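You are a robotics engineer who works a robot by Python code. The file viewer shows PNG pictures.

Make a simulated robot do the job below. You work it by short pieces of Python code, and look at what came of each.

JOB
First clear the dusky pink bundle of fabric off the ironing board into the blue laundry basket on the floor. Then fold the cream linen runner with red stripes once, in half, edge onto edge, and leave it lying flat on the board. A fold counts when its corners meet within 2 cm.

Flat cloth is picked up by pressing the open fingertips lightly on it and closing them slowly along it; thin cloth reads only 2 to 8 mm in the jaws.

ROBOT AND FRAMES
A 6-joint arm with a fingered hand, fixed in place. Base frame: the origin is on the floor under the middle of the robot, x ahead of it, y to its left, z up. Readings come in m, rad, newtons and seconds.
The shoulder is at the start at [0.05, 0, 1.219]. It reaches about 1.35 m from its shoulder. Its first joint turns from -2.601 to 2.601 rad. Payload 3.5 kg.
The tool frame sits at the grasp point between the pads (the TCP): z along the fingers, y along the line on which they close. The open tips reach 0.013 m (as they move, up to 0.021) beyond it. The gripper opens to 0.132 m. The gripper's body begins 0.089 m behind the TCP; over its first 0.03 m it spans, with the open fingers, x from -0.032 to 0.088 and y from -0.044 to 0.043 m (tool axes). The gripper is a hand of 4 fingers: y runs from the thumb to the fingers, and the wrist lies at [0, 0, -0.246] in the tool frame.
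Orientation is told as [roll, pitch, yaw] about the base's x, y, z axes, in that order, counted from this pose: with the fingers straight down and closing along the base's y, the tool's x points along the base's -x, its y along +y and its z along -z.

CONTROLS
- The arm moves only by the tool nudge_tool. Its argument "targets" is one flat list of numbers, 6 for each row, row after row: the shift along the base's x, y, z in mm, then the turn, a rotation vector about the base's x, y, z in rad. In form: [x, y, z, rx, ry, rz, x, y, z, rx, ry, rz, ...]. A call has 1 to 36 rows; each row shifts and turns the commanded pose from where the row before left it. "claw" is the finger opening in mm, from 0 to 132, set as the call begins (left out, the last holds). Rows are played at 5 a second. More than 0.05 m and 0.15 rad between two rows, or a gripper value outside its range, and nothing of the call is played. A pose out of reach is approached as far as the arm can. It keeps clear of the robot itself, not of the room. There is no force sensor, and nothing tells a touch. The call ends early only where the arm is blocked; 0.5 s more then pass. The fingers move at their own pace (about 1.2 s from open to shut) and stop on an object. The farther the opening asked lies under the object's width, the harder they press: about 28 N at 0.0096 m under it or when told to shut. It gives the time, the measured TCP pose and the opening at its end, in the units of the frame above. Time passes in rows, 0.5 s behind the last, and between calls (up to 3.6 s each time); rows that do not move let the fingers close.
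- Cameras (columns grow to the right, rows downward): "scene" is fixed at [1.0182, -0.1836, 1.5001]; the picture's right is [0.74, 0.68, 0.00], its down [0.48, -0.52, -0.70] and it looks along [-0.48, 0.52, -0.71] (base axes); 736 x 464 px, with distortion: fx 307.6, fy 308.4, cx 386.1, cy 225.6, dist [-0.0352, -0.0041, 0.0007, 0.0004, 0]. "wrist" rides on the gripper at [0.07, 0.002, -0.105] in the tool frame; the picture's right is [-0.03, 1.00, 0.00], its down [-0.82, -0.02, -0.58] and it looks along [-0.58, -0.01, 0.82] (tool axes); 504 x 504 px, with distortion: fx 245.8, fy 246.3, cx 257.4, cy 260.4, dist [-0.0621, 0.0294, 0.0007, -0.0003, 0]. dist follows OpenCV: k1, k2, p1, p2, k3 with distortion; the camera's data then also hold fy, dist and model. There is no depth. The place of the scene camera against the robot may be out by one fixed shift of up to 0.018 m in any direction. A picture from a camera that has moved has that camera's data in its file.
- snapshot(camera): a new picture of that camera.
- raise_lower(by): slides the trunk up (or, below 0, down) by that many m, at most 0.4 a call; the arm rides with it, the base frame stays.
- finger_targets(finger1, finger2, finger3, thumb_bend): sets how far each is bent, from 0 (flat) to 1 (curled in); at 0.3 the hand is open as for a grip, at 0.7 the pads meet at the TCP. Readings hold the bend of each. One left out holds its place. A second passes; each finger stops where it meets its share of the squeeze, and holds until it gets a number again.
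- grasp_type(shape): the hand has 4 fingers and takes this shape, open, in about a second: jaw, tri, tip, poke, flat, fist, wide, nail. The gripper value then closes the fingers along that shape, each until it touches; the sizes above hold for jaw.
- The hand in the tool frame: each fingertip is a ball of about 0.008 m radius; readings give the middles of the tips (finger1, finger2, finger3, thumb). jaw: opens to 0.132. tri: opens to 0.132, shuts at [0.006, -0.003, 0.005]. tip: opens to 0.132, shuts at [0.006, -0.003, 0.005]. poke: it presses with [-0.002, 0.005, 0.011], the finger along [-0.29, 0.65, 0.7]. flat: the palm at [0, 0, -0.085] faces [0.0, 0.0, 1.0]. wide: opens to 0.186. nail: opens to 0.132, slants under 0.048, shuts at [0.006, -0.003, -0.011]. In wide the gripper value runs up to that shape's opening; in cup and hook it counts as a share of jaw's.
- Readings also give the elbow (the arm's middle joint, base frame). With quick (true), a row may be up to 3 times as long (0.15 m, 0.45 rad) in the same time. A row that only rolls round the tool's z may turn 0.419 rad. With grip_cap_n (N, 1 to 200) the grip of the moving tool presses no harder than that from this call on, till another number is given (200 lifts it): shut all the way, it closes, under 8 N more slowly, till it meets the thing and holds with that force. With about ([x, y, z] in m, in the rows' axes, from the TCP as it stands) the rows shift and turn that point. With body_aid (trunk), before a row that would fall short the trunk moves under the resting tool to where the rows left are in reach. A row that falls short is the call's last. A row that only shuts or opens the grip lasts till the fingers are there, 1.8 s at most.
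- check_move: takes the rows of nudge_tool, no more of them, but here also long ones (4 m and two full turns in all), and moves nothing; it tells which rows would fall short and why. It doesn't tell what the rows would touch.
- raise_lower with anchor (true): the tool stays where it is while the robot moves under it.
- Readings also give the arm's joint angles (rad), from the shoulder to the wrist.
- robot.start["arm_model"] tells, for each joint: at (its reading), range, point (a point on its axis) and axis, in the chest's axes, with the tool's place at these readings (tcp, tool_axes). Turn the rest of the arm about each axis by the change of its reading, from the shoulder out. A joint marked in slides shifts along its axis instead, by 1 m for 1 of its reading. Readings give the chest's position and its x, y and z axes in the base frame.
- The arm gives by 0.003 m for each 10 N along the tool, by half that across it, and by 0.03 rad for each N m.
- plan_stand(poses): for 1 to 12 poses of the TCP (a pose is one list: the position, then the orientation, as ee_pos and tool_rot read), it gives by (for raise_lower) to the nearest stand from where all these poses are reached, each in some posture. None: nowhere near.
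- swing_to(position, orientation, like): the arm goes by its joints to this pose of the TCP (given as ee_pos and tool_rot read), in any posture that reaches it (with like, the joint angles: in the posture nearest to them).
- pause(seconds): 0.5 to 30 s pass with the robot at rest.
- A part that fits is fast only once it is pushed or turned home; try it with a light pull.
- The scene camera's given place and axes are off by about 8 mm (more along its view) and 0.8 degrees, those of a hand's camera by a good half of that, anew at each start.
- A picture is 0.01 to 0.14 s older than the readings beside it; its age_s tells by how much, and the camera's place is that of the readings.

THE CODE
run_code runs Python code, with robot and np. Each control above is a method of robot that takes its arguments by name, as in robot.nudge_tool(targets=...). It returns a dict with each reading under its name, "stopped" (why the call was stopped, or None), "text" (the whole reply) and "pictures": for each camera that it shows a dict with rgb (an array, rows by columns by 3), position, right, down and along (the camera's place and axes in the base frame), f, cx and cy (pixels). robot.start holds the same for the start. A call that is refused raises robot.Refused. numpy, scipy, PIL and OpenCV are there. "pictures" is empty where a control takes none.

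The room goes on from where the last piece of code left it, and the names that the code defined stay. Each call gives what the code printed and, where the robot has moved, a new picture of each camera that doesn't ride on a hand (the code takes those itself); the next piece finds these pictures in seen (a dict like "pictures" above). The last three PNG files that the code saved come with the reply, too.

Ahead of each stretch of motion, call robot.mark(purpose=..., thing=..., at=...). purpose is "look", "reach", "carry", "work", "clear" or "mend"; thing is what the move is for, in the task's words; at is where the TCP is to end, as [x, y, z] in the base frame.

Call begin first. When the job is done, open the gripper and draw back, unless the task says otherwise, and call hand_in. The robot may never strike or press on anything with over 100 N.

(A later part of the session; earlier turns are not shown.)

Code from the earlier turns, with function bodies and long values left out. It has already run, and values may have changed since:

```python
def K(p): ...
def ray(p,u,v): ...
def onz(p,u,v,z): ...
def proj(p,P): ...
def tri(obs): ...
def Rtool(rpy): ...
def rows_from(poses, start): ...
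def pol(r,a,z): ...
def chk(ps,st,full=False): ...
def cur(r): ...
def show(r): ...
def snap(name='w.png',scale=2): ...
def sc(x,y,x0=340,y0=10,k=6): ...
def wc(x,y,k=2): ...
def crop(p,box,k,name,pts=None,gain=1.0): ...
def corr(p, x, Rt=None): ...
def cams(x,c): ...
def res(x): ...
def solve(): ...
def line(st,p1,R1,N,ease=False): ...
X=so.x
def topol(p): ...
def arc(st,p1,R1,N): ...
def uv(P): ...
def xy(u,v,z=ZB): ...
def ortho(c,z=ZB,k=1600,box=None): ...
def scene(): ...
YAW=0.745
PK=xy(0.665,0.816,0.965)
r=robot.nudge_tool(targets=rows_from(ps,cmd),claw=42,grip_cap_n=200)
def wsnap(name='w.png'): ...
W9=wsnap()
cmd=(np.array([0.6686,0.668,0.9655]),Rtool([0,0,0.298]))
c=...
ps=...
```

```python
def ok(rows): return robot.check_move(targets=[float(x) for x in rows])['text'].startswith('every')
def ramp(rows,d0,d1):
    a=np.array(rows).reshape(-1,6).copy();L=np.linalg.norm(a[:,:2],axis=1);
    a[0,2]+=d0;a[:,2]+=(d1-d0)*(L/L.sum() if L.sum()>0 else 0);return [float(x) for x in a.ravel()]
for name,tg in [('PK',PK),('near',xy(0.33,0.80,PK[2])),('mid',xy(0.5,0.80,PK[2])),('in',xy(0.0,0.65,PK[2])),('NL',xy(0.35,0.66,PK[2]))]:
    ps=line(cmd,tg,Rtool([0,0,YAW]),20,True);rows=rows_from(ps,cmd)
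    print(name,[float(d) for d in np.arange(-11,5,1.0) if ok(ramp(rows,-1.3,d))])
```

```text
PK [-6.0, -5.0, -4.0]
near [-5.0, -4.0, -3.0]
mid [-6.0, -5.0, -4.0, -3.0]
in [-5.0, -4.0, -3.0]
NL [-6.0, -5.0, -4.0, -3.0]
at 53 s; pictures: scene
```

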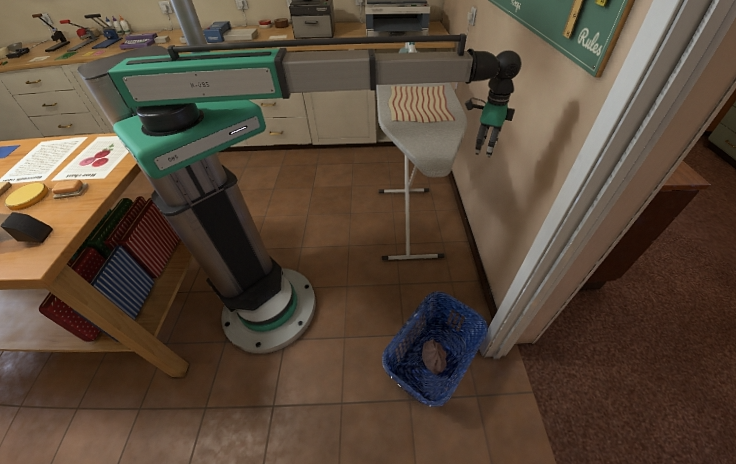

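```python
def blend(rows,d0,d1):
    a=np.array(rows).reshape(-1,6).copy();n=len(a)
    off=d0+(d1-d0)*np.minimum(np.arange(n)/14,1)
    a[:,2]+=np.diff(np.r_[0,off]);return [float(x) for x in a.ravel()]
def tune(rows):
    n=len(rows)//6
    g=[d for d in np.arange(-9,9.1,1.0) if ok([0,0,d,0,0,0])];d0=float(np.mean(g))
    if n<=2: return blend(rows,d0,d0),(d0,g)
    g1=[float(d) for d in np.arange(-10,10.1,1.0) if ok(blend(rows,d0,d))]
    assert g1,robot.check_move(targets=blend(rows,d0,d0))['text']
    d1=float(np.mean(g1))
    return blend(rows,d0,d1),(d0,d1,g1)
def go(ps,**kw):
    global cmd,r
    rows,info=tune(rows_from(ps,cmd));print('offsets',info)
    r=robot.nudge_tool(targets=rows,**kw);cmd=(ps[-1][0].copy(),ps[-1][1].copy())
    rep()
def rep():
    for l in r['text'].split('\n'):
        if l.split(':')[0] not in('shape','elbow','chest axes','joints allow a turn about the tool\'s z of'): print('  ',l)
    print('   uv',uv(r['ee_pos']),'tcp-chest',round(r['ee_pos'][2]-r['chest position'][2],4))
go(line(cmd,PK,Rtool([0,0,YAW]),20,True))
W9=wsnap()
ortho(cams(X,W9)).save('a.png')
```

```text
offsets (-1.5, -5.0, [-6.0, -5.0, -4.0])
   time: 57.2
   ee_pos: [0.1048, 1.0462, 0.9655]
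   tool_rot: [0.0, -0.002, 0.743]
   grip_width: 0.0406
   bend: [0.57, 0.57, 0.57, 0.58]
   fingertips: [[0.0181, 0.0287, 0.0057], [-0.0178, 0.0285, 0.0051], [-0.0182, -0.0291, 0.0047], [0.0183, -0.0282, 0.0048]]
   joint angles: [-1.518, 0.0, 0.274, 0.295, -0.002, -1.569, -0.796]
   trunk travel left (down, up): [-0.877, 0.093]
   chest position: [-0.0003, -0.0004, 1.2128]
   uv [0.6657 0.8139] tcp-chest -0.2473
at 57 s; pictures: scene, w.png, a.png
```

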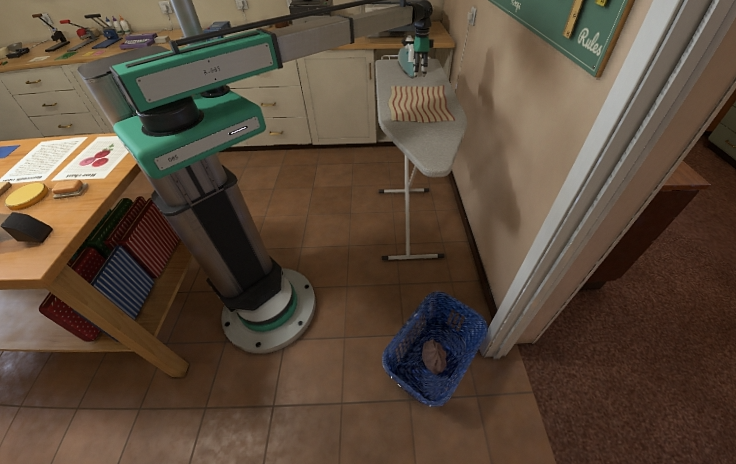

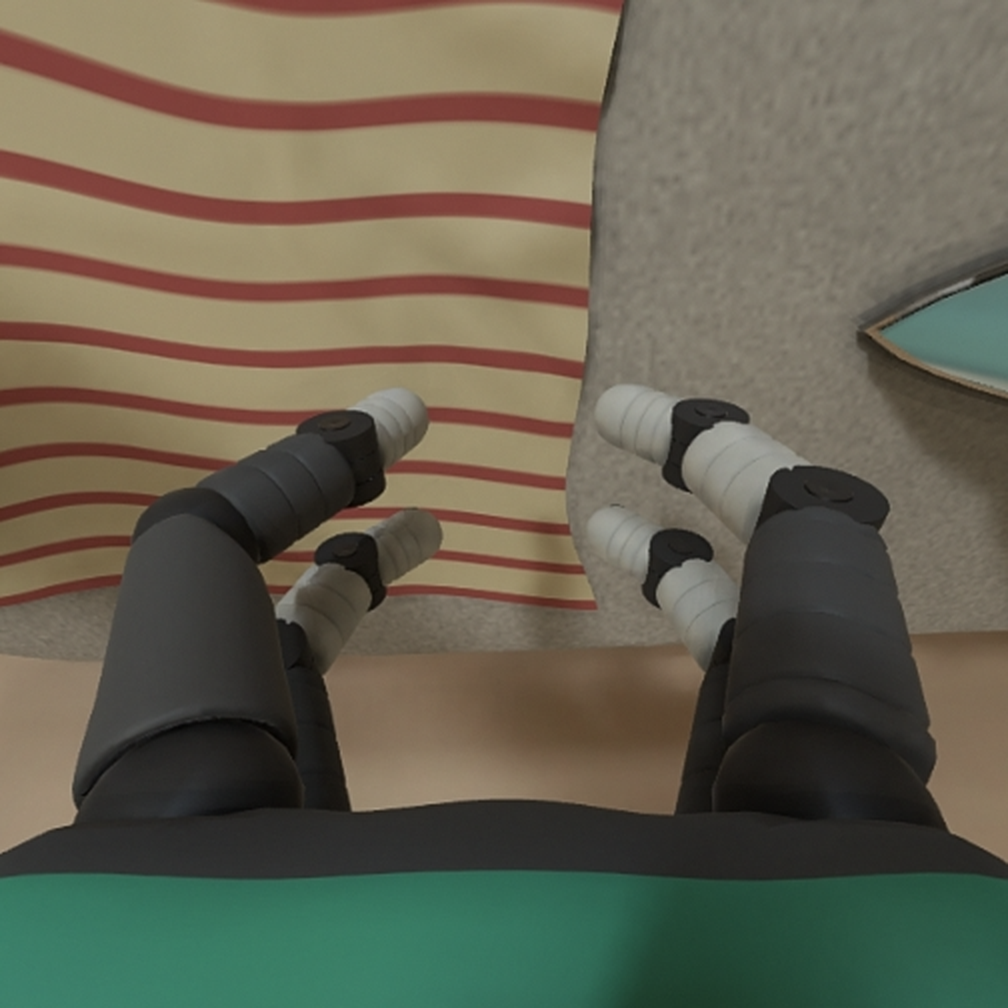

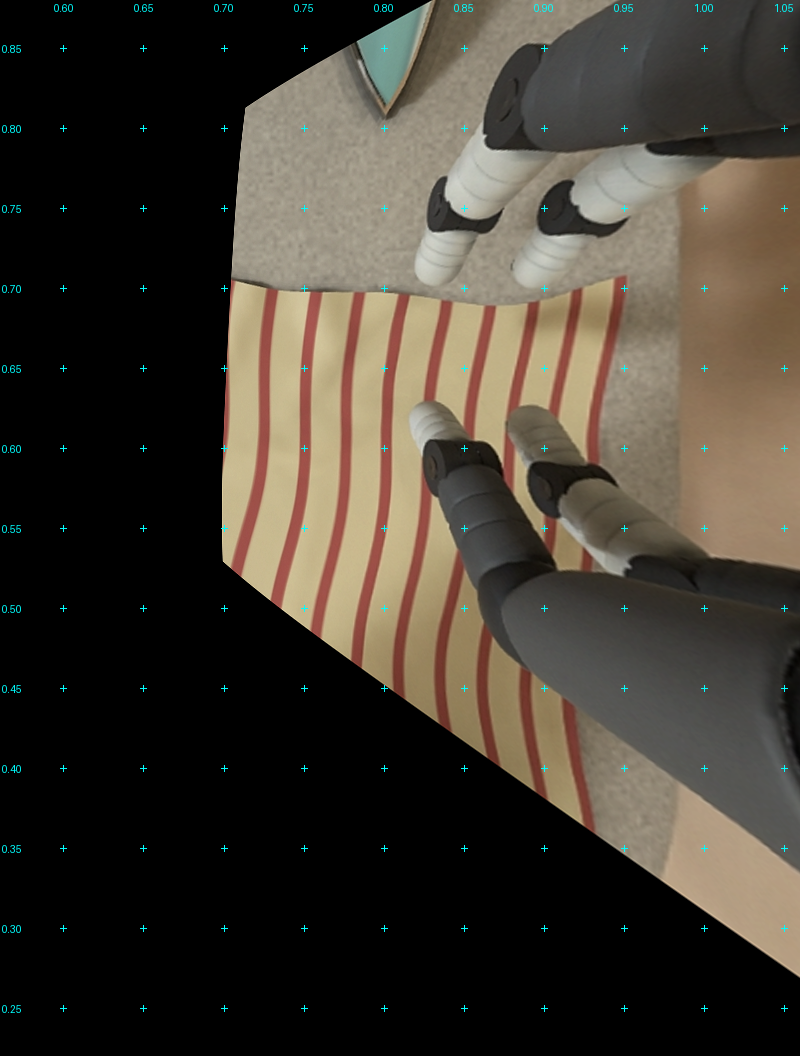

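```python
r=robot.raise_lower(by=-0.072);rep()
W10=wsnap()
def tips(r):
    P,R=cur(r);return np.array([P+R@np.array(f) for f in r['fingertips']])
print(tips(r),[uv(t) for t in tips(r)])
ortho(cams(X,W10),k=4000,box=(0.57,0.77,0.72,0.98)).save('a.png')
```

```text
time: 58.6
   ee_pos: [0.1053, 1.0458, 0.8937]
   tool_rot: [0.002, -0.001, 0.743]
   grip_width: 0.0417
   bend: [0.58, 0.57, 0.57, 0.57]
   fingertips: [[0.0188, 0.0294, 0.0049], [-0.0178, 0.0285, 0.0051], [-0.0182, -0.0291, 0.0047], [0.0183, -0.0282, 0.0048]]
   joint angles: [-1.518, 0.0, 0.272, 0.295, 0.002, -1.569, -0.796]
   trunk travel left (down, up): [-0.805, 0.165]
   chest position: [0.0006, -0.0004, 1.1405]
   uv [0.665  0.8139] tcp-chest -0.2468
[[0.0716 1.0547 0.8888]
 [0.0991 1.0788 0.8887]
 [0.1384 1.0367 0.889 ]
 [0.1109 1.0127 0.8888]] [array([0.6952, 0.7964]), array([0.6928, 0.8329]), array([0.6352, 0.8309]), array([0.6376, 0.7945])]
at 59 s; pictures: scene, w.png, a.png
```

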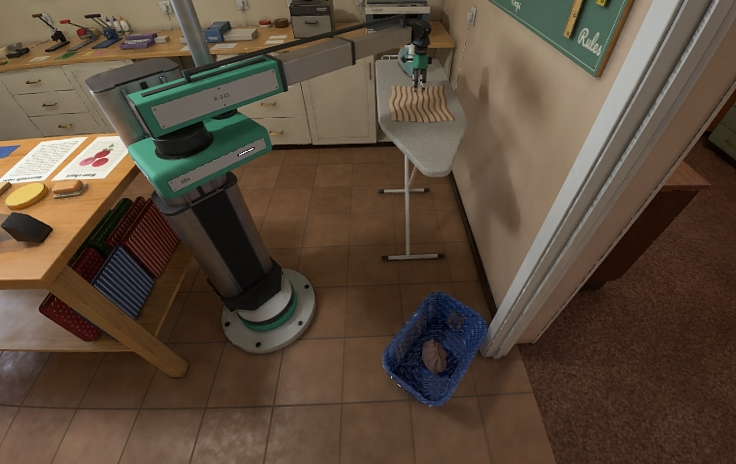

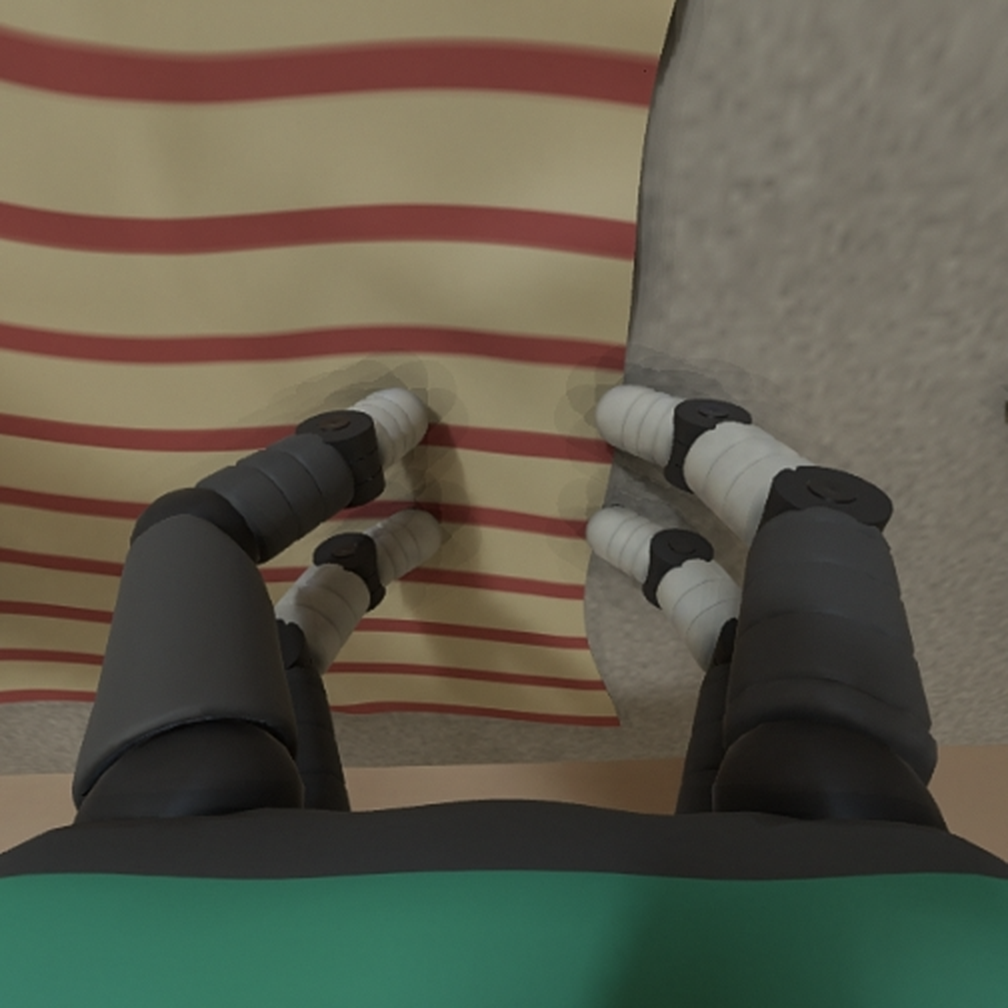

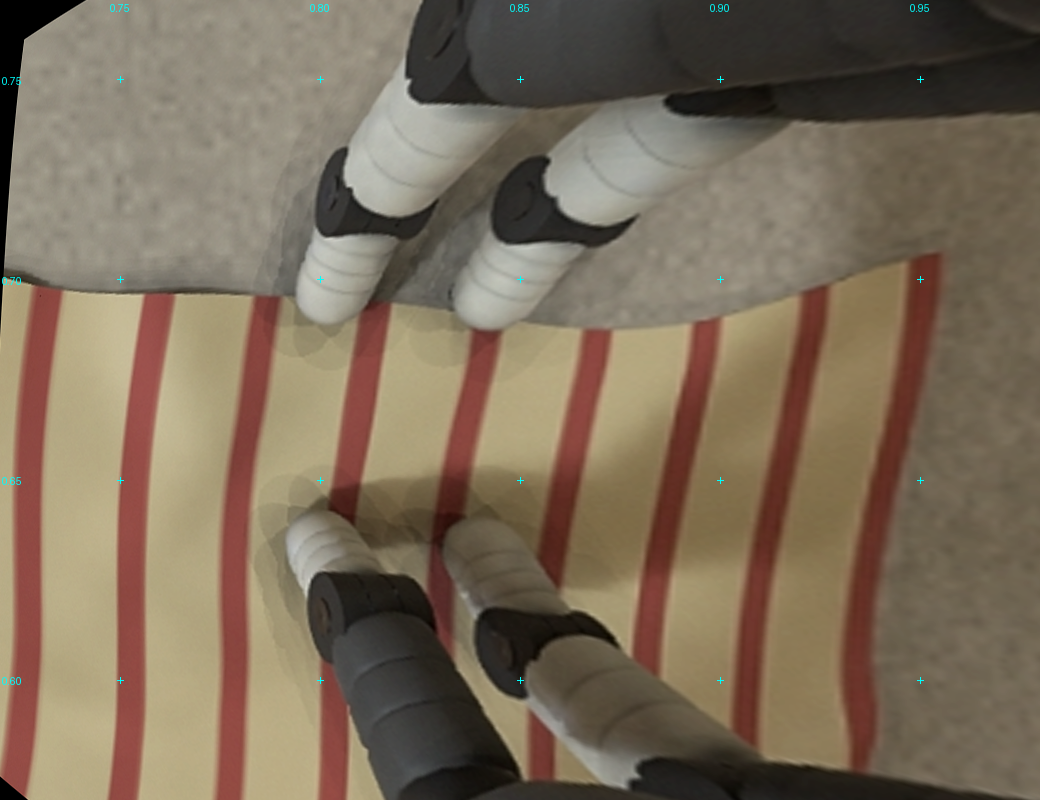

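```python
robot.mark(purpose='work',thing='cream linen runner with red stripes',at=[0.105,1.046,0.891])
r=robot.raise_lower(by=-0.003);rep()
r=robot.nudge_tool(targets=[0]*6,claw=30);rep()
W11=wsnap()
```

```text
time: 59.4
   ee_pos: [0.1057, 1.0447, 0.8928]
   tool_rot: [0.0, -0.001, 0.741]
   grip_width: 0.0428
   bend: [0.57, 0.57, 0.57, 0.57]
   fingertips: [[0.0188, 0.0294, 0.0049], [-0.0179, 0.0297, 0.0049], [-0.0182, -0.0291, 0.0047], [0.0183, -0.0282, 0.0048]]
   joint angles: [-1.518, 0.0, 0.274, 0.295, -0.002, -1.571, -0.796]
   trunk travel left (down, up): [-0.802, 0.168]
   chest position: [0.0006, -0.0021, 1.1376]
   uv [0.664  0.8134] tcp-chest -0.2448
   time: 60.1
   ee_pos: [0.1056, 1.0459, 0.8945]
   tool_rot: [-0.001, 0.001, 0.741]
   grip_width: 0.0365
   bend: [0.57, 0.61, 0.59, 0.59]
   fingertips: [[0.0174, 0.0301, 0.0052], [-0.0176, 0.0236, 0.0048], [-0.0186, -0.0261, 0.0048], [0.0193, -0.0265, 0.0053]]
   joint angles: [-1.517, 0.0, 0.274, 0.295, 0.0, -1.574, -0.794]
   trunk travel left (down, up): [-0.802, 0.168]
   chest position: [0.0008, -0.0023, 1.1375]
   uv [0.6649 0.8142] tcp-chest -0.243
at 61 s; pictures: scene, w.png
```

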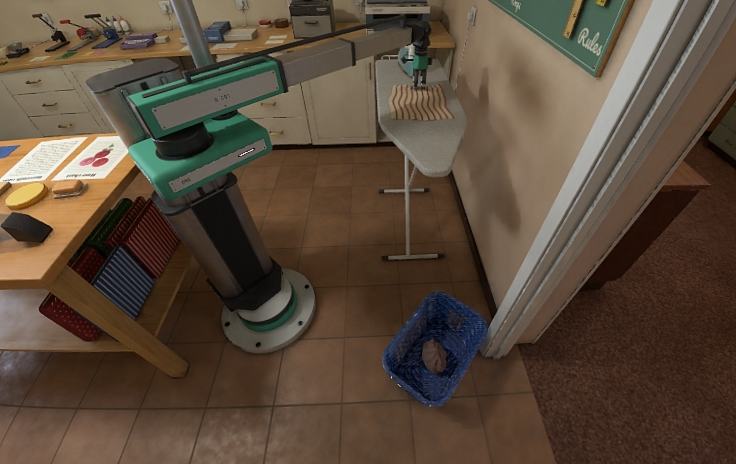

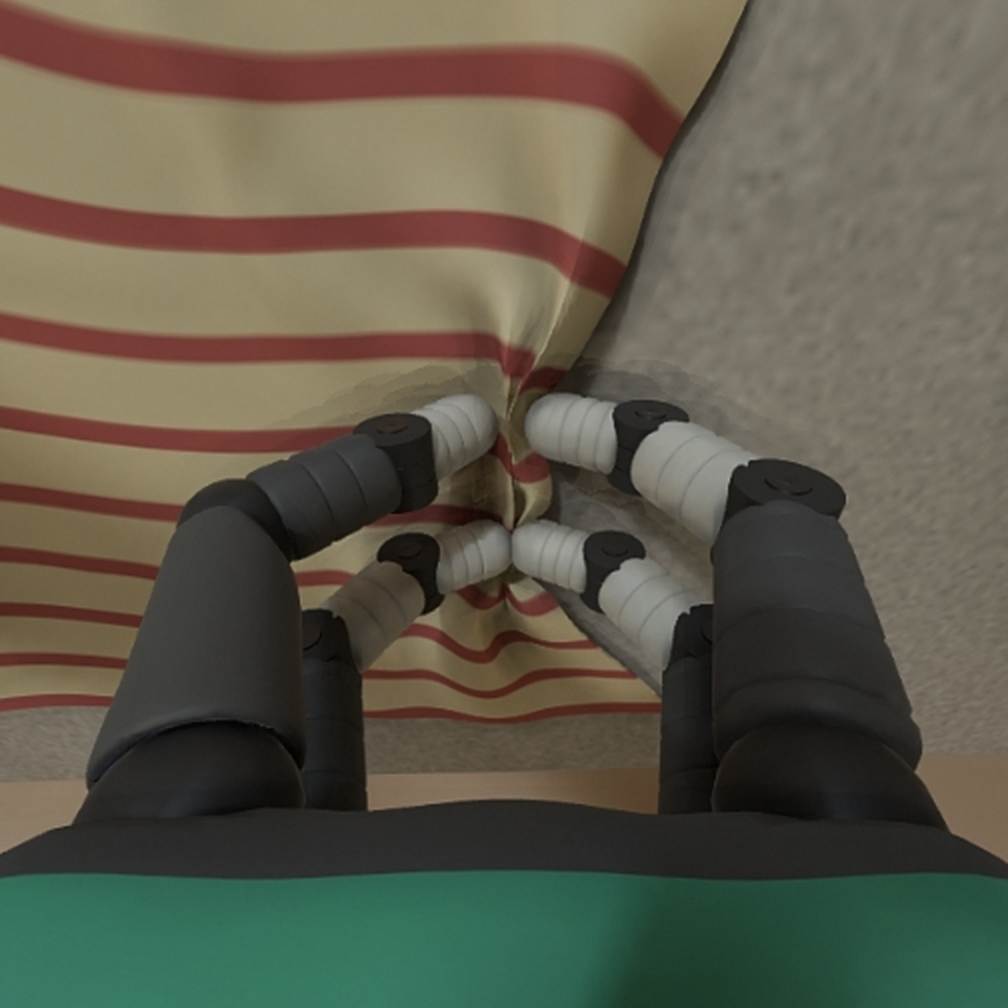

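```python
r=robot.nudge_tool(targets=[0]*6,claw=0);rep()
W12=wsnap()
Sb=scene();ortho(Sb).save('a.png')
crop(W12,(180,140,340,360),5,'b.png',None,1.4)
```

```text
time: 61.9
   ee_pos: [0.1064, 1.0463, 0.8918]
   tool_rot: [-0.001, -0.002, 0.746]
   grip_width: 0.0087
   bend: [0.71, 0.72, 0.72, 0.68]
   fingertips: [[0.0179, 0.0072, 0.0017], [-0.0183, 0.0059, 0.003], [-0.0179, -0.0069, 0.0021], [0.0177, -0.0065, 0.003]]
   joint angles: [-1.518, 0.0, 0.274, 0.295, -0.003, -1.571, -0.798]
   trunk travel left (down, up): [-0.802, 0.168]
   chest position: [0.0001, -0.0011, 1.1366]
   uv [0.6646 0.8151] tcp-chest -0.2448
at 62 s; pictures: scene, w.png, a.png, b.png
```

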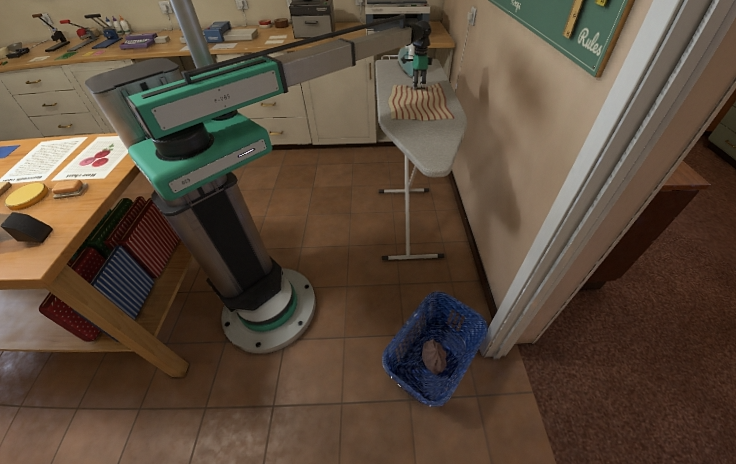

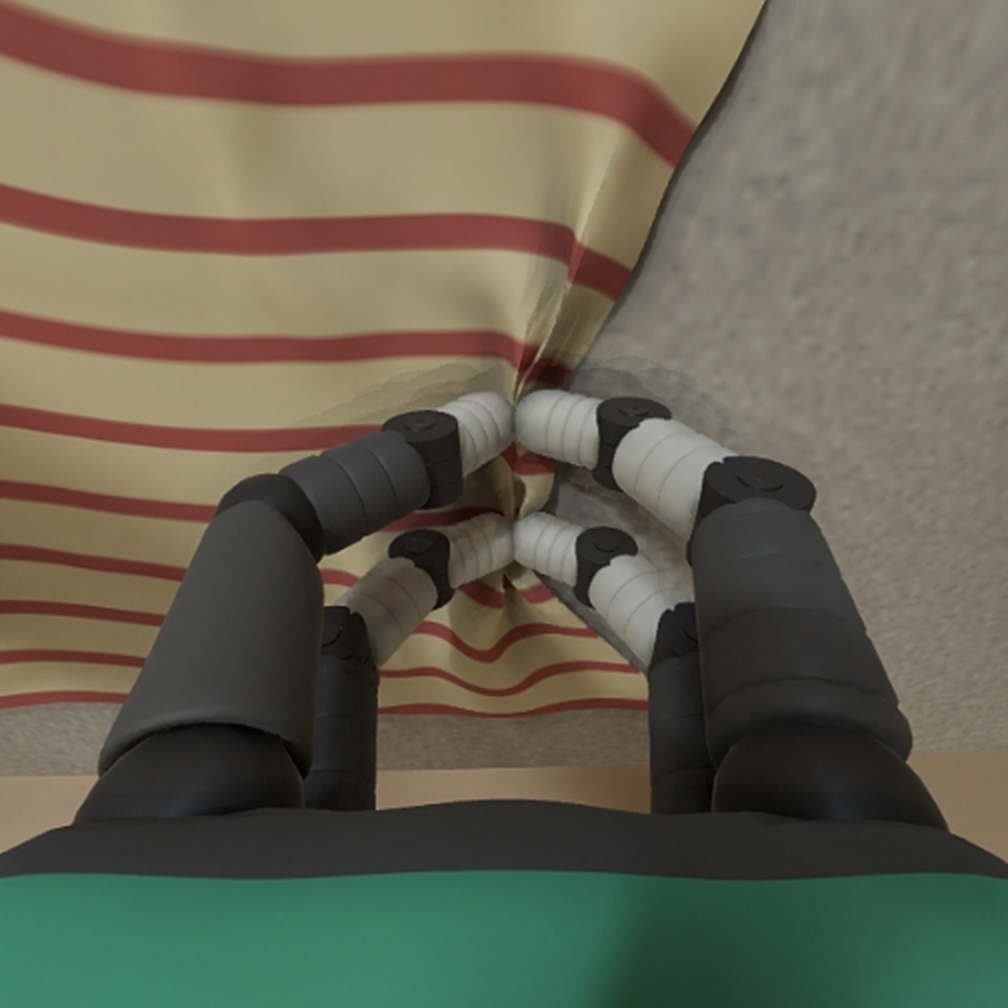

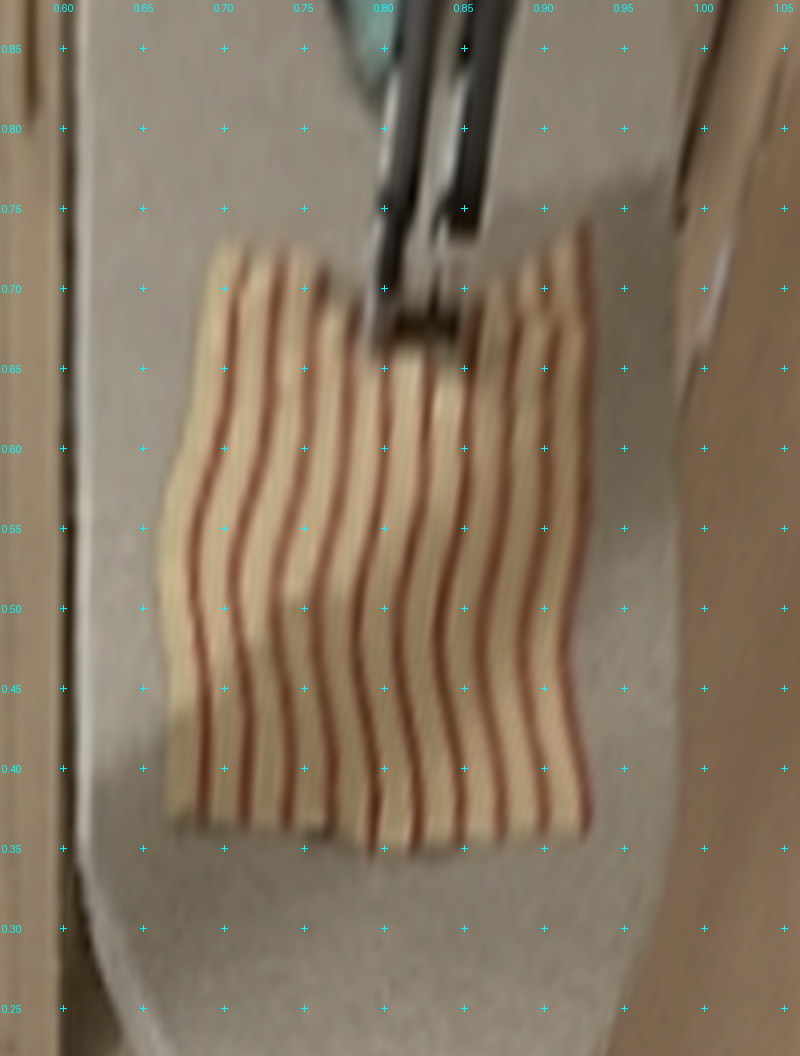

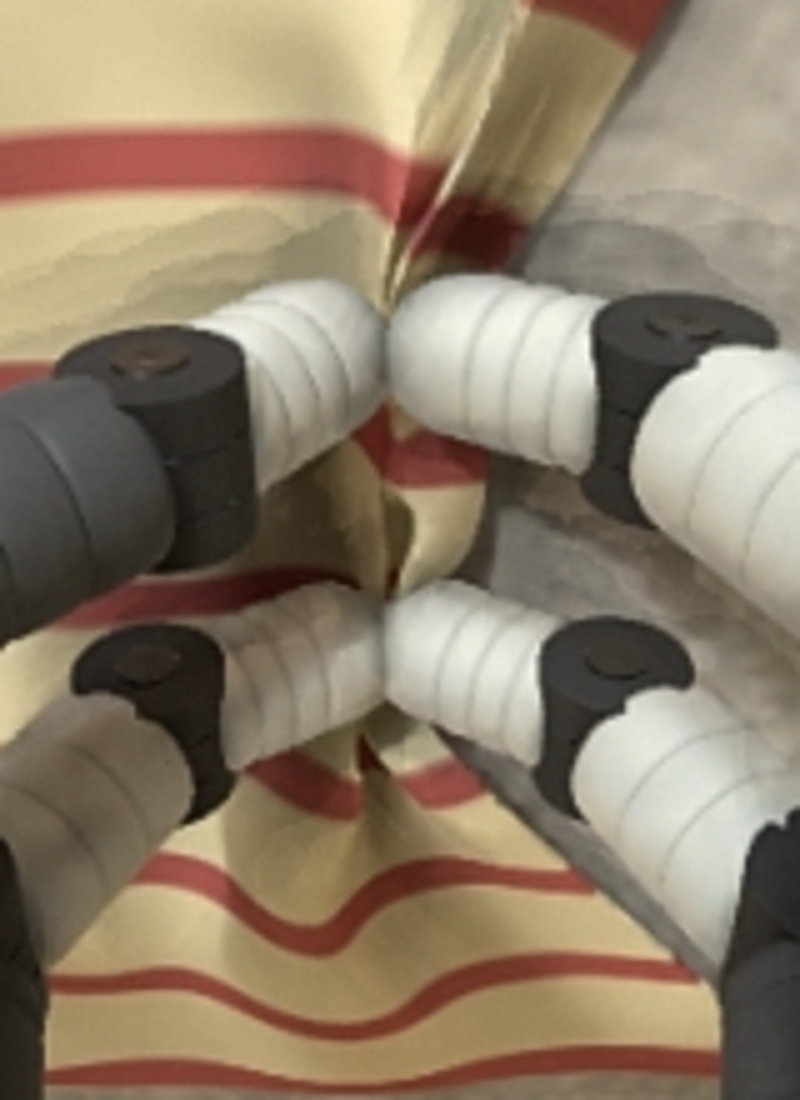

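```python
robot.mark(purpose='work',thing='cream linen runner with red stripes',at=[float(x) for x in xy(0.41,0.80,0.905)])
r=robot.raise_lower(by=0.04);rep()
W13=wsnap()
Sb=scene();crop(Sb,(370,45,470,135),10,'a.png',None,1.2)
```

```text
time: 63.0
   ee_pos: [0.1061, 1.0465, 0.9296]
   tool_rot: [0.001, -0.002, 0.746]
   grip_width: 0.0083
   bend: [0.71, 0.71, 0.72, 0.68]
   fingertips: [[0.0179, 0.0072, 0.0017], [-0.0177, 0.0063, 0.0042], [-0.0173, -0.0033, 0.0015], [0.0177, -0.0071, 0.0034]]
   joint angles: [-1.518, 0.0, 0.274, 0.295, -0.002, -1.569, -0.796]
   trunk travel left (down, up): [-0.842, 0.128]
   chest position: [-0.0004, 0.0011, 1.1767]
   uv [0.665 0.815] tcp-chest -0.2471
at 63 s; pictures: scene, w.png, a.png
```

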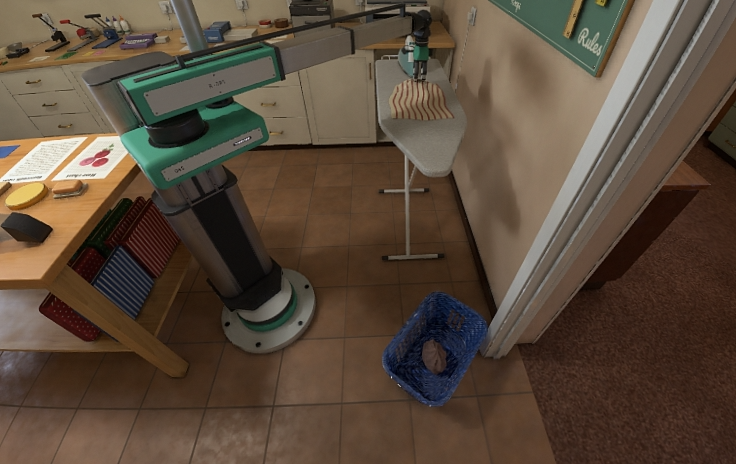

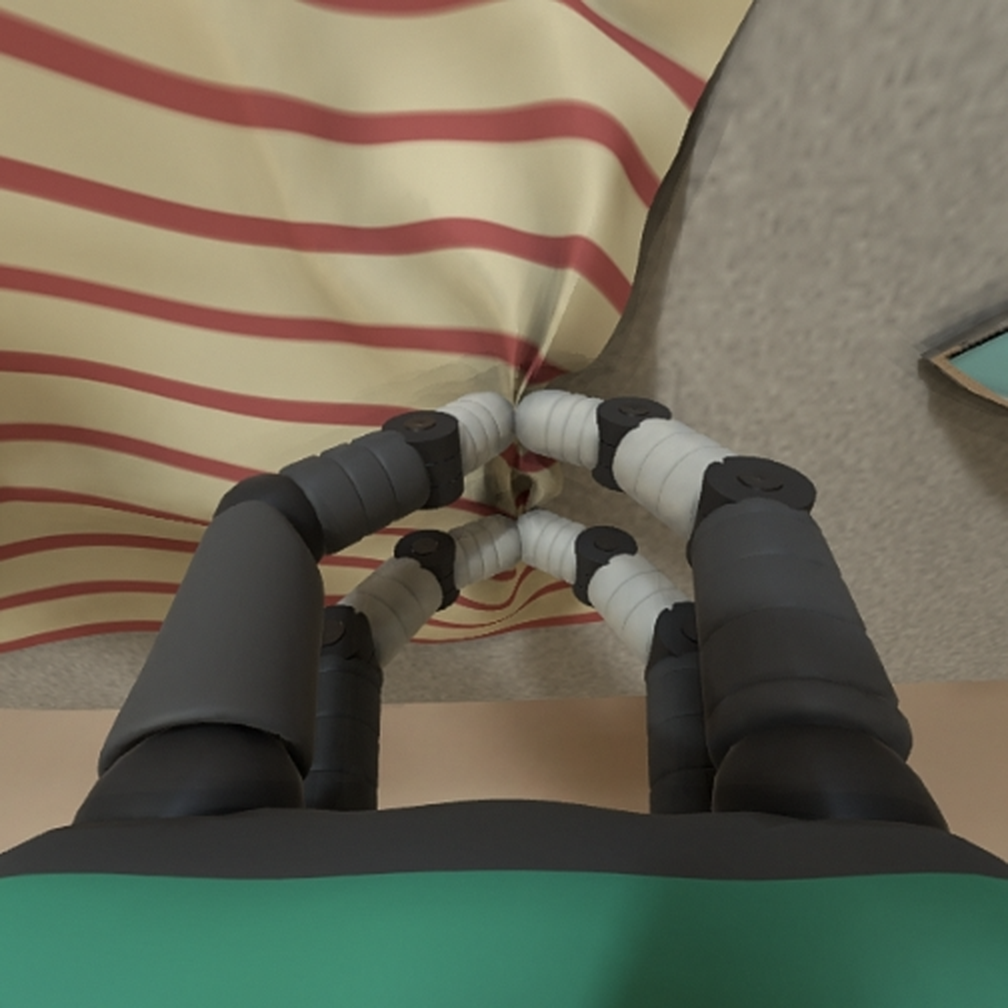

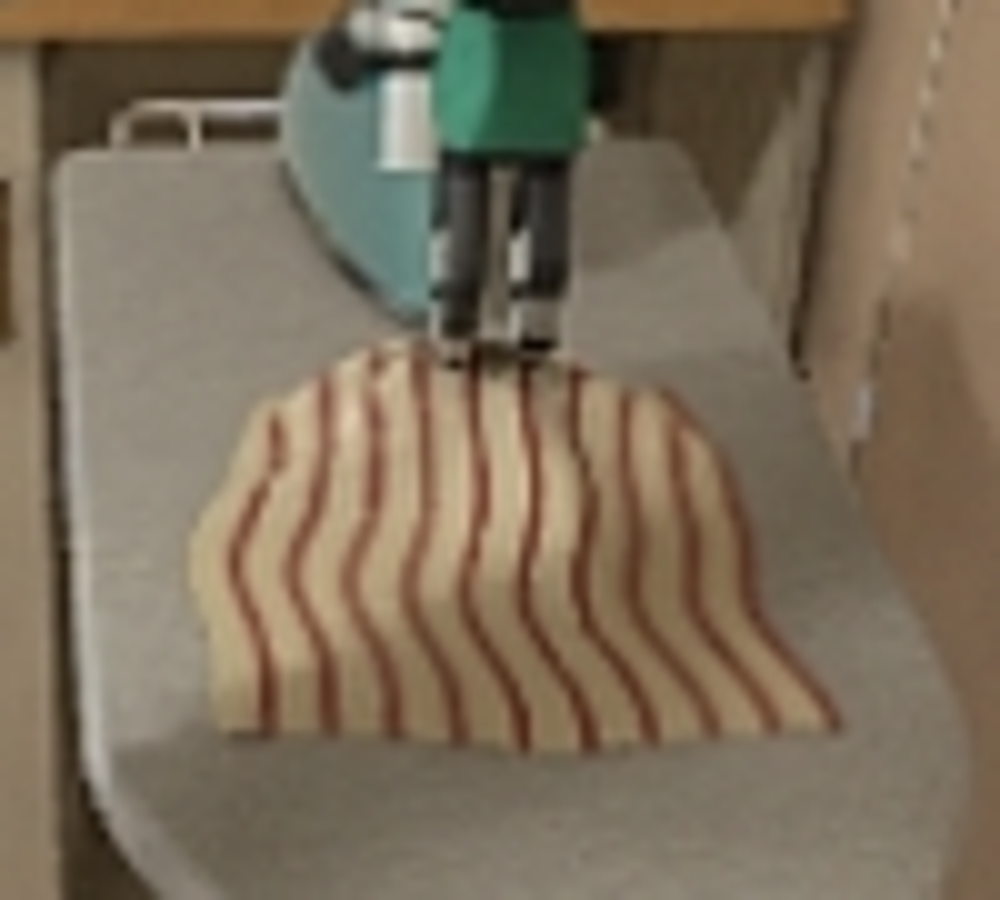

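```python
import time,os,shutil,importlib.util
print(os.cpu_count())
print({m:bool(importlib.util.find_spec(m)) for m in('numba','matplotlib','scipy')},shutil.which('gcc'))
ortho(Sb).save('a.png')
crop(W13,(180,200,340,360),6,'b.png',None,1.4)
```

```text
2
{'numba': False, 'matplotlib': False, 'scipy': True} None
at 63 s; pictures: a.png, b.png
```

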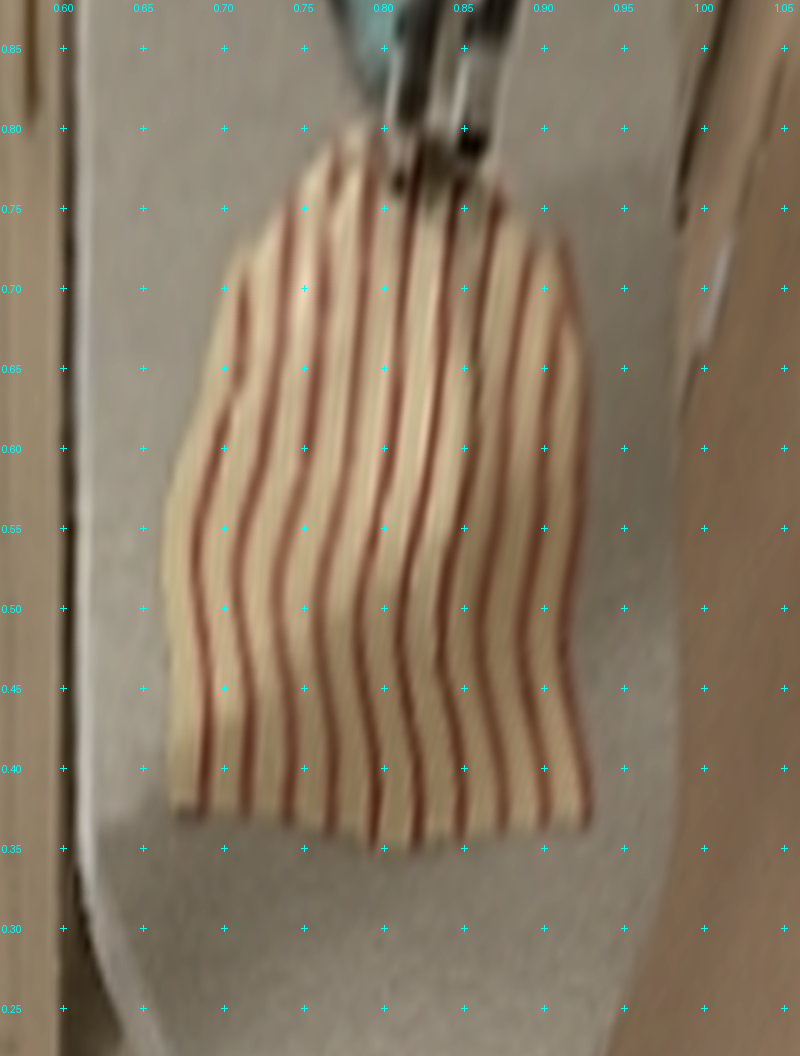

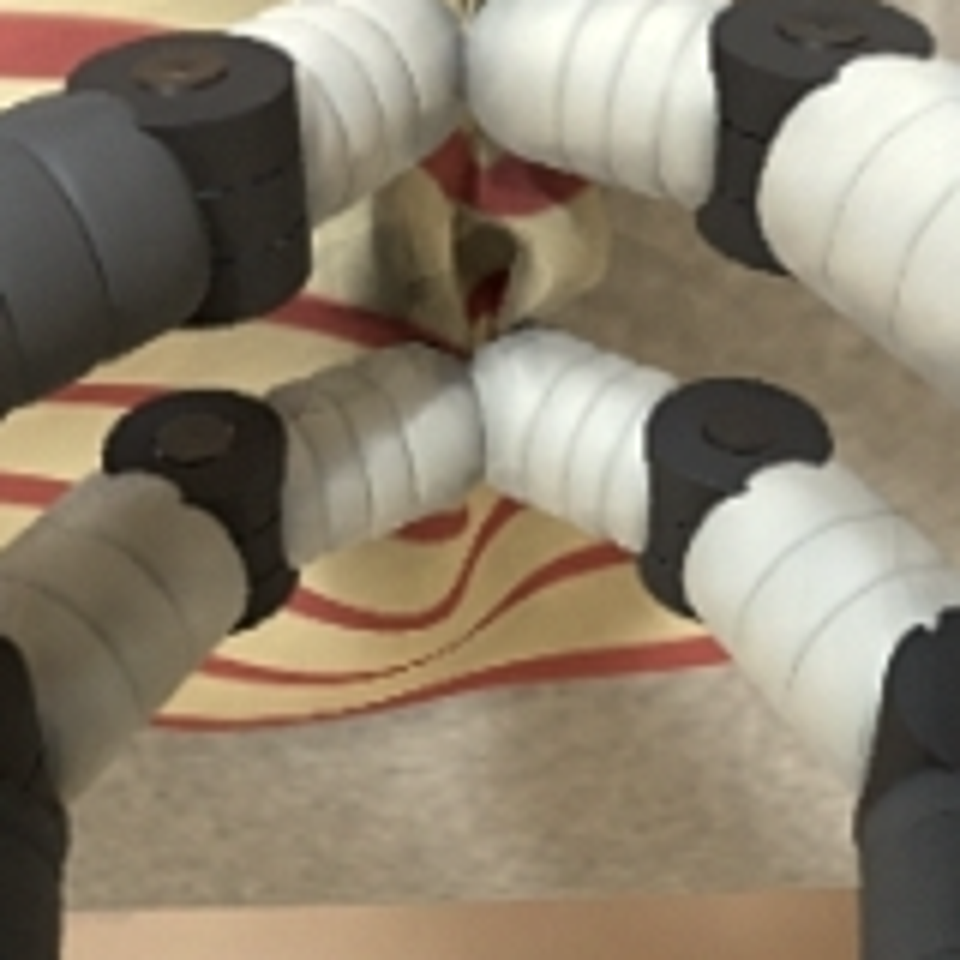

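```python
src=r'''
import numpy as np, copy
from scipy.spatial import cKDTree
import scipy.sparse as sp
from PIL import Image, ImageDraw
class Cloth:
    def __init__(s,c=0.0135,nu=21,nv=15,mu=0.6,mus=0.4,shear=0.3,th=0.003):
        s.nu,s.nv,s.mu,s.mus,s.th=nu,nv,mu,mus,th
        a,b=np.meshgrid(np.linspace(0,1,nu),np.linspace(0,1,nv),indexing='ij')
        u=0.346+0.365*a-0.005*b-0.014*np.sin(np.pi*b)**2; v=0.664+0.02*a+0.264*b
        s.x=np.stack([u,v,np.zeros_like(u)],-1).reshape(-1,3);s.x0=s.x.copy();s.v=np.zeros_like(s.x);s.n=n=len(s.x)
        I=np.arange(n).reshape(nu,nv);s.I=I
        E=[np.stack([I[:-1].ravel(),I[1:].ravel()],1),np.stack([I[:,:-1].ravel(),I[:,1:].ravel()],1),np.stack([I[:-1,:-1].ravel(),I[1:,1:].ravel()],1),np.stack([I[1:,:-1].ravel(),I[:-1,1:].ravel()],1)]
        s.k=np.concatenate([np.full(len(e),k) for e,k in zip(E,[6e5,6e5,6e5*shear,6e5*shear])]);E=np.concatenate(E)
        m=len(E);s.D=sp.csr_matrix((np.r_[np.ones(m),-np.ones(m)],(np.r_[np.arange(m),np.arange(m)],np.r_[E[:,1],E[:,0]])),shape=(m,n));s.DT=s.D.T.tocsr()
        s.L=np.linalg.norm(s.D@s.x,axis=1)
        T=[]
        for i in range(nu-1):
            for j in range(nv-1):
                q=I[i,j],I[i+1,j],I[i+1,j+1],I[i,j+1]
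                T+=[(q[0],q[1],q[2]),(q[0],q[2],q[3])] if (i+j)%2 else [(q[0],q[1],q[3]),(q[1],q[2],q[3])]
        s.T=np.array(T)
        ed={}
        for t in T:
            for k in range(3): ed.setdefault(tuple(sorted((t[k],t[(k+1)%3]))),[]).append(t[(k+2)%3])
        Q=sp.lil_matrix((n,n));A=0.365*0.264/((nu-1)*(nv-1))
        cot=lambda p,q: p@q/np.linalg.norm(np.cross(p,q))
        for (i,j),o in ed.items():
            if len(o)<2: continue
            x0,x1,x2,x3=s.x[[i,j,o[0],o[1]]];e0,e1,e2,e3,e4=x1-x0,x2-x0,x3-x0,x2-x1,x3-x1
            c01,c02,c03,c04=cot(e0,e1),cot(e0,e2),cot(-e0,e3),cot(-e0,e4)
            Kk=np.array([c03+c04,c01+c02,-c01-c03,-c02-c04]);ar=.5*(np.linalg.norm(np.cross(e0,e1))+np.linalg.norm(np.cross(e0,e2)))
            idx=[i,j,o[0],o[1]]
            for p in range(4):
                for q in range(4): Q[idx[p],idx[q]]+=Kk[p]*Kk[q]/ar
        s.Q=(Q*(9.81*c**3/A)).tocsr()
        s.pin=np.array([],int);s.cnt=0;s.ij=np.stack(np.unravel_index(np.arange(n),(nu,nv)),1);s.tij=s.ij[s.T].mean(1)
        s.x[:,2]+=np.random.RandomState(0).rand(n)*1e-4;s.balls=None
    def closest(s,i,t):
        p=s.x[i];a,b,c=(s.x[s.T[t,k]] for k in range(3));e1,e2,d=b-a,c-a,p-a
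        dot=lambda p,q:np.einsum('ij,ij->i',p,q)
        a11,a12,a22,b1,b2=dot(e1,e1),dot(e1,e2),dot(e2,e2),dot(e1,d),dot(e2,d);det=a11*a22-a12*a12
        w1,w2=(a22*b1-a12*b2)/det,(a11*b2-a12*b1)/det
        w=np.clip(np.stack([1-w1-w2,w1,w2],1),0,None);w/=w.sum(1)[:,None]
        return w,p-(w[:,:1]*a+w[:,1:2]*b+w[:,2:]*c)
    def cand(s):
        C=s.x[s.T].mean(1);M=cKDTree(s.x).sparse_distance_matrix(cKDTree(C),0.02,output_type='ndarray')
        i,t=M['i'],M['j'];k=np.abs(s.ij[i]-s.tij[t]).max(1)>1.4;i,t=i[k],t[k]
        s.W=None
        if len(i):
            w,d=s.closest(i,t);k=np.linalg.norm(d,axis=1)<s.th+0.003;i,t,w=i[k],t[k],w[k];m=len(i)
            if m:
                s.W=sp.csr_matrix((np.r_[np.ones(m),-w.ravel()],(np.r_[np.arange(m),np.repeat(np.arange(m),3)],np.r_[i,s.T[t].ravel()])),shape=(m,s.n));s.WT=s.W.T.tocsr()
                d=s.W@s.x;s.N=d/np.maximum(np.linalg.norm(d,axis=1),1e-9)[:,None]
    def step(s,dt,target=None):
        if s.cnt%8==0:s.cand()
        s.cnt+=1
        d=s.D@s.x;l=np.sqrt(np.einsum('ij,ij->i',d,d));dv=np.einsum('ij,ij->i',s.D@s.v,d)/l
        f=-(s.DT@(d*((s.k*(l-s.L+1.5e-4*dv))/l)[:,None]))-s.Q@(s.x+0.004*s.v)-3.0*s.v;f[:,2]-=9.81
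        if s.W is not None:
            pen=s.th-np.einsum('ij,ij->i',s.W@s.x,s.N);rv=s.W@s.v;vn=np.einsum('ij,ij->i',rv,s.N)
            fn=np.where(pen>0,np.maximum(1e5*pen-60*vn,0),0);vt=rv-vn[:,None]*s.N;sv=np.linalg.norm(vt,axis=1)+1e-9
            f+=s.WT@(fn[:,None]*s.N-vt*(np.minimum(s.mus*fn/sv,0.15/dt))[:,None])
        s.v+=dt*f
        zn=s.x[:,2]+dt*s.v[:,2];g=zn<0;imp=-zn[g]/dt;s.v[g,2]+=imp
        vt=s.v[g,:2];sv=np.linalg.norm(vt,axis=1)+1e-12;s.v[g,:2]=vt*np.maximum(1-s.mu*imp/sv,0)[:,None]
        if target is not None: s.v[s.pin]=(target-s.x[s.pin])/dt
        s.x+=dt*s.v
    def run(s,T,fn=None,dt=5e-4):
        N=int(T/dt)
        for k in range(N): s.step(dt,None if fn is None else fn((k+1)/N))
    def pinch(s,idx,P,ax,gap=0.004):
        s.pin=np.array(idx);a=s.x[s.pin].copy();P=np.array(P,float);ax=np.array(ax,float);y=(a-P)@ax
        b=a-np.outer(y-np.sign(y)*gap,ax);b[:,2]+=0.003
        mid=(np.abs((s.x-P)@ax)<np.abs(y).max()*0.7)&(np.linalg.norm((s.x-P)[:,:2],axis=1)<0.05);s.v[mid,2]+=0.15
        s.run(0.4,lambda t:a+(b-a)*t);s.P=P.copy();s.R=np.eye(3);s.loc=b-P
    def move(s,P,R=None,T=None):
        from scipy.spatial.transform import Rotation as Rot
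        P=np.array(P,float);R=s.R if R is None else R;P0,R0=s.P,s.R;rv=Rot.from_matrix(R@R0.T).as_rotvec();an=np.linalg.norm(rv)
        T=T or max(np.linalg.norm(P-P0)/0.12,an/1.0,0.05);k=rv/an if an>1e-9 else np.zeros(3);l0=s.loc@R0.T;kx=np.cross(k,l0);kk=np.outer(l0@k,k)
        s.run(T,lambda t:P0+(P-P0)*t+l0*np.cos(an*t)+kx*np.sin(an*t)+kk*(1-np.cos(an*t)));s.P,s.R=P,R
    def release(s,T=0.8): s.pin=np.array([],int);s.run(T)
    def corners(s): return s.x[[s.I[0,0],s.I[0,-1],s.I[-1,0],s.I[-1,-1]]]
    def err(s): c=s.corners();return np.round((c[2:]-c[:2])*1000).astype(int).tolist()
    def draw(s,k=600,el=90,az=0):
        im=Image.new('RGB',(260,300),(120,120,120));d=ImageDraw.Draw(im);e,a=np.radians(el),np.radians(az)
        rt=np.array([np.sin(a),np.cos(a),0]);fw=np.array([np.cos(a),-np.sin(a),0]);up=fw*np.sin(e)+np.array([0,0,np.cos(e)]);to=np.cross(up,rt)*1.0
        to=-fw*np.cos(e)+np.array([0,0,np.sin(e)])
        X=s.x-[0.54,0.8,0];P=np.stack([130+X@rt*k,160-X@up*k],1);z=(X@to)[s.T].mean(1)
        for t in np.argsort(z):
            tr=s.T[t];n=np.cross(X[tr[1]]-X[tr[0]],X[tr[2]]-X[tr[0]]);n/=np.linalg.norm(n);f=n@to
            col=np.array((235,220,160) if f>0 else (150,190,235))*(0.5+0.5*abs(f))*(0.8 if int(s.tij[t,1])%2 else 1)
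            d.polygon([tuple(p) for p in P[tr]],fill=tuple(int(c) for c in col))
        for q,cc in zip([s.I[0,0],s.I[0,-1],s.I[-1,0],s.I[-1,-1]],['blue','blue','red','red']): d.ellipse([P[q,0]-2,P[q,1]-2,P[q,0]+2,P[q,1]+2],fill=cc)
        return im
def sheet(rows,name):
    im=Image.new('RGB',(260*max(map(len,rows)),300*len(rows)))
    for i,r in enumerate(rows):
        for j,a in enumerate(r): im.paste(a,(260*j,300*i))
    im.save(name)
'''
open('clothsim.py','w').write(src)
ns={};exec(src,ns);Cloth,sheet=ns['Cloth'],ns['sheet']
import copy
t0=time.time();base={};rows=[]
for c in (0.010,0.016,0.024):
    C=Cloth(c=c);C.pinch([C.I[i,j] for i in(17,20) for j in(6,8)],[0.667,0.816,0.003],[1,0,0]);C.move(C.P,T=0.3)
    a=[C.draw(),C.draw(el=25)];print(c,np.round(C.corners(),3).tolist())
    C.move([0.667,0.816,0.043]);C.move(C.P,T=0.3);print('  ',np.round(C.corners(),3).tolist());base[c]=C
    rows.append(a+[C.draw(),C.draw(el=25),C.draw(el=10,az=90)])
sheet(rows,'a.png');print(time.time()-t0)
```

```text
0.01 [[0.365, 0.666, 0.0], [0.362, 0.93, -0.0], [0.726, 0.697, -0.0], [0.72, 0.937, 0.0]]
   [[0.375, 0.666, 0.0], [0.373, 0.931, -0.0], [0.725, 0.716, -0.0], [0.722, 0.918, -0.0]]
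0.016 [[0.365, 0.666, 0.0], [0.362, 0.93, 0.0], [0.727, 0.697, 0.0], [0.723, 0.936, 0.0]]
   [[0.375, 0.666, 0.0], [0.372, 0.93, 0.0], [0.728, 0.716, 0.0], [0.726, 0.918, 0.0]]
0.024 [[0.365, 0.665, 0.0], [0.361, 0.929, -0.0], [0.728, 0.697, -0.0], [0.725, 0.936, -0.0]]
   [[0.375, 0.666, 0.0], [0.372, 0.93, -0.0], [0.729, 0.71, 0.0], [0.725, 0.925, -0.0]]
4.532188653945923
at 63 s; pictures: a.png
```

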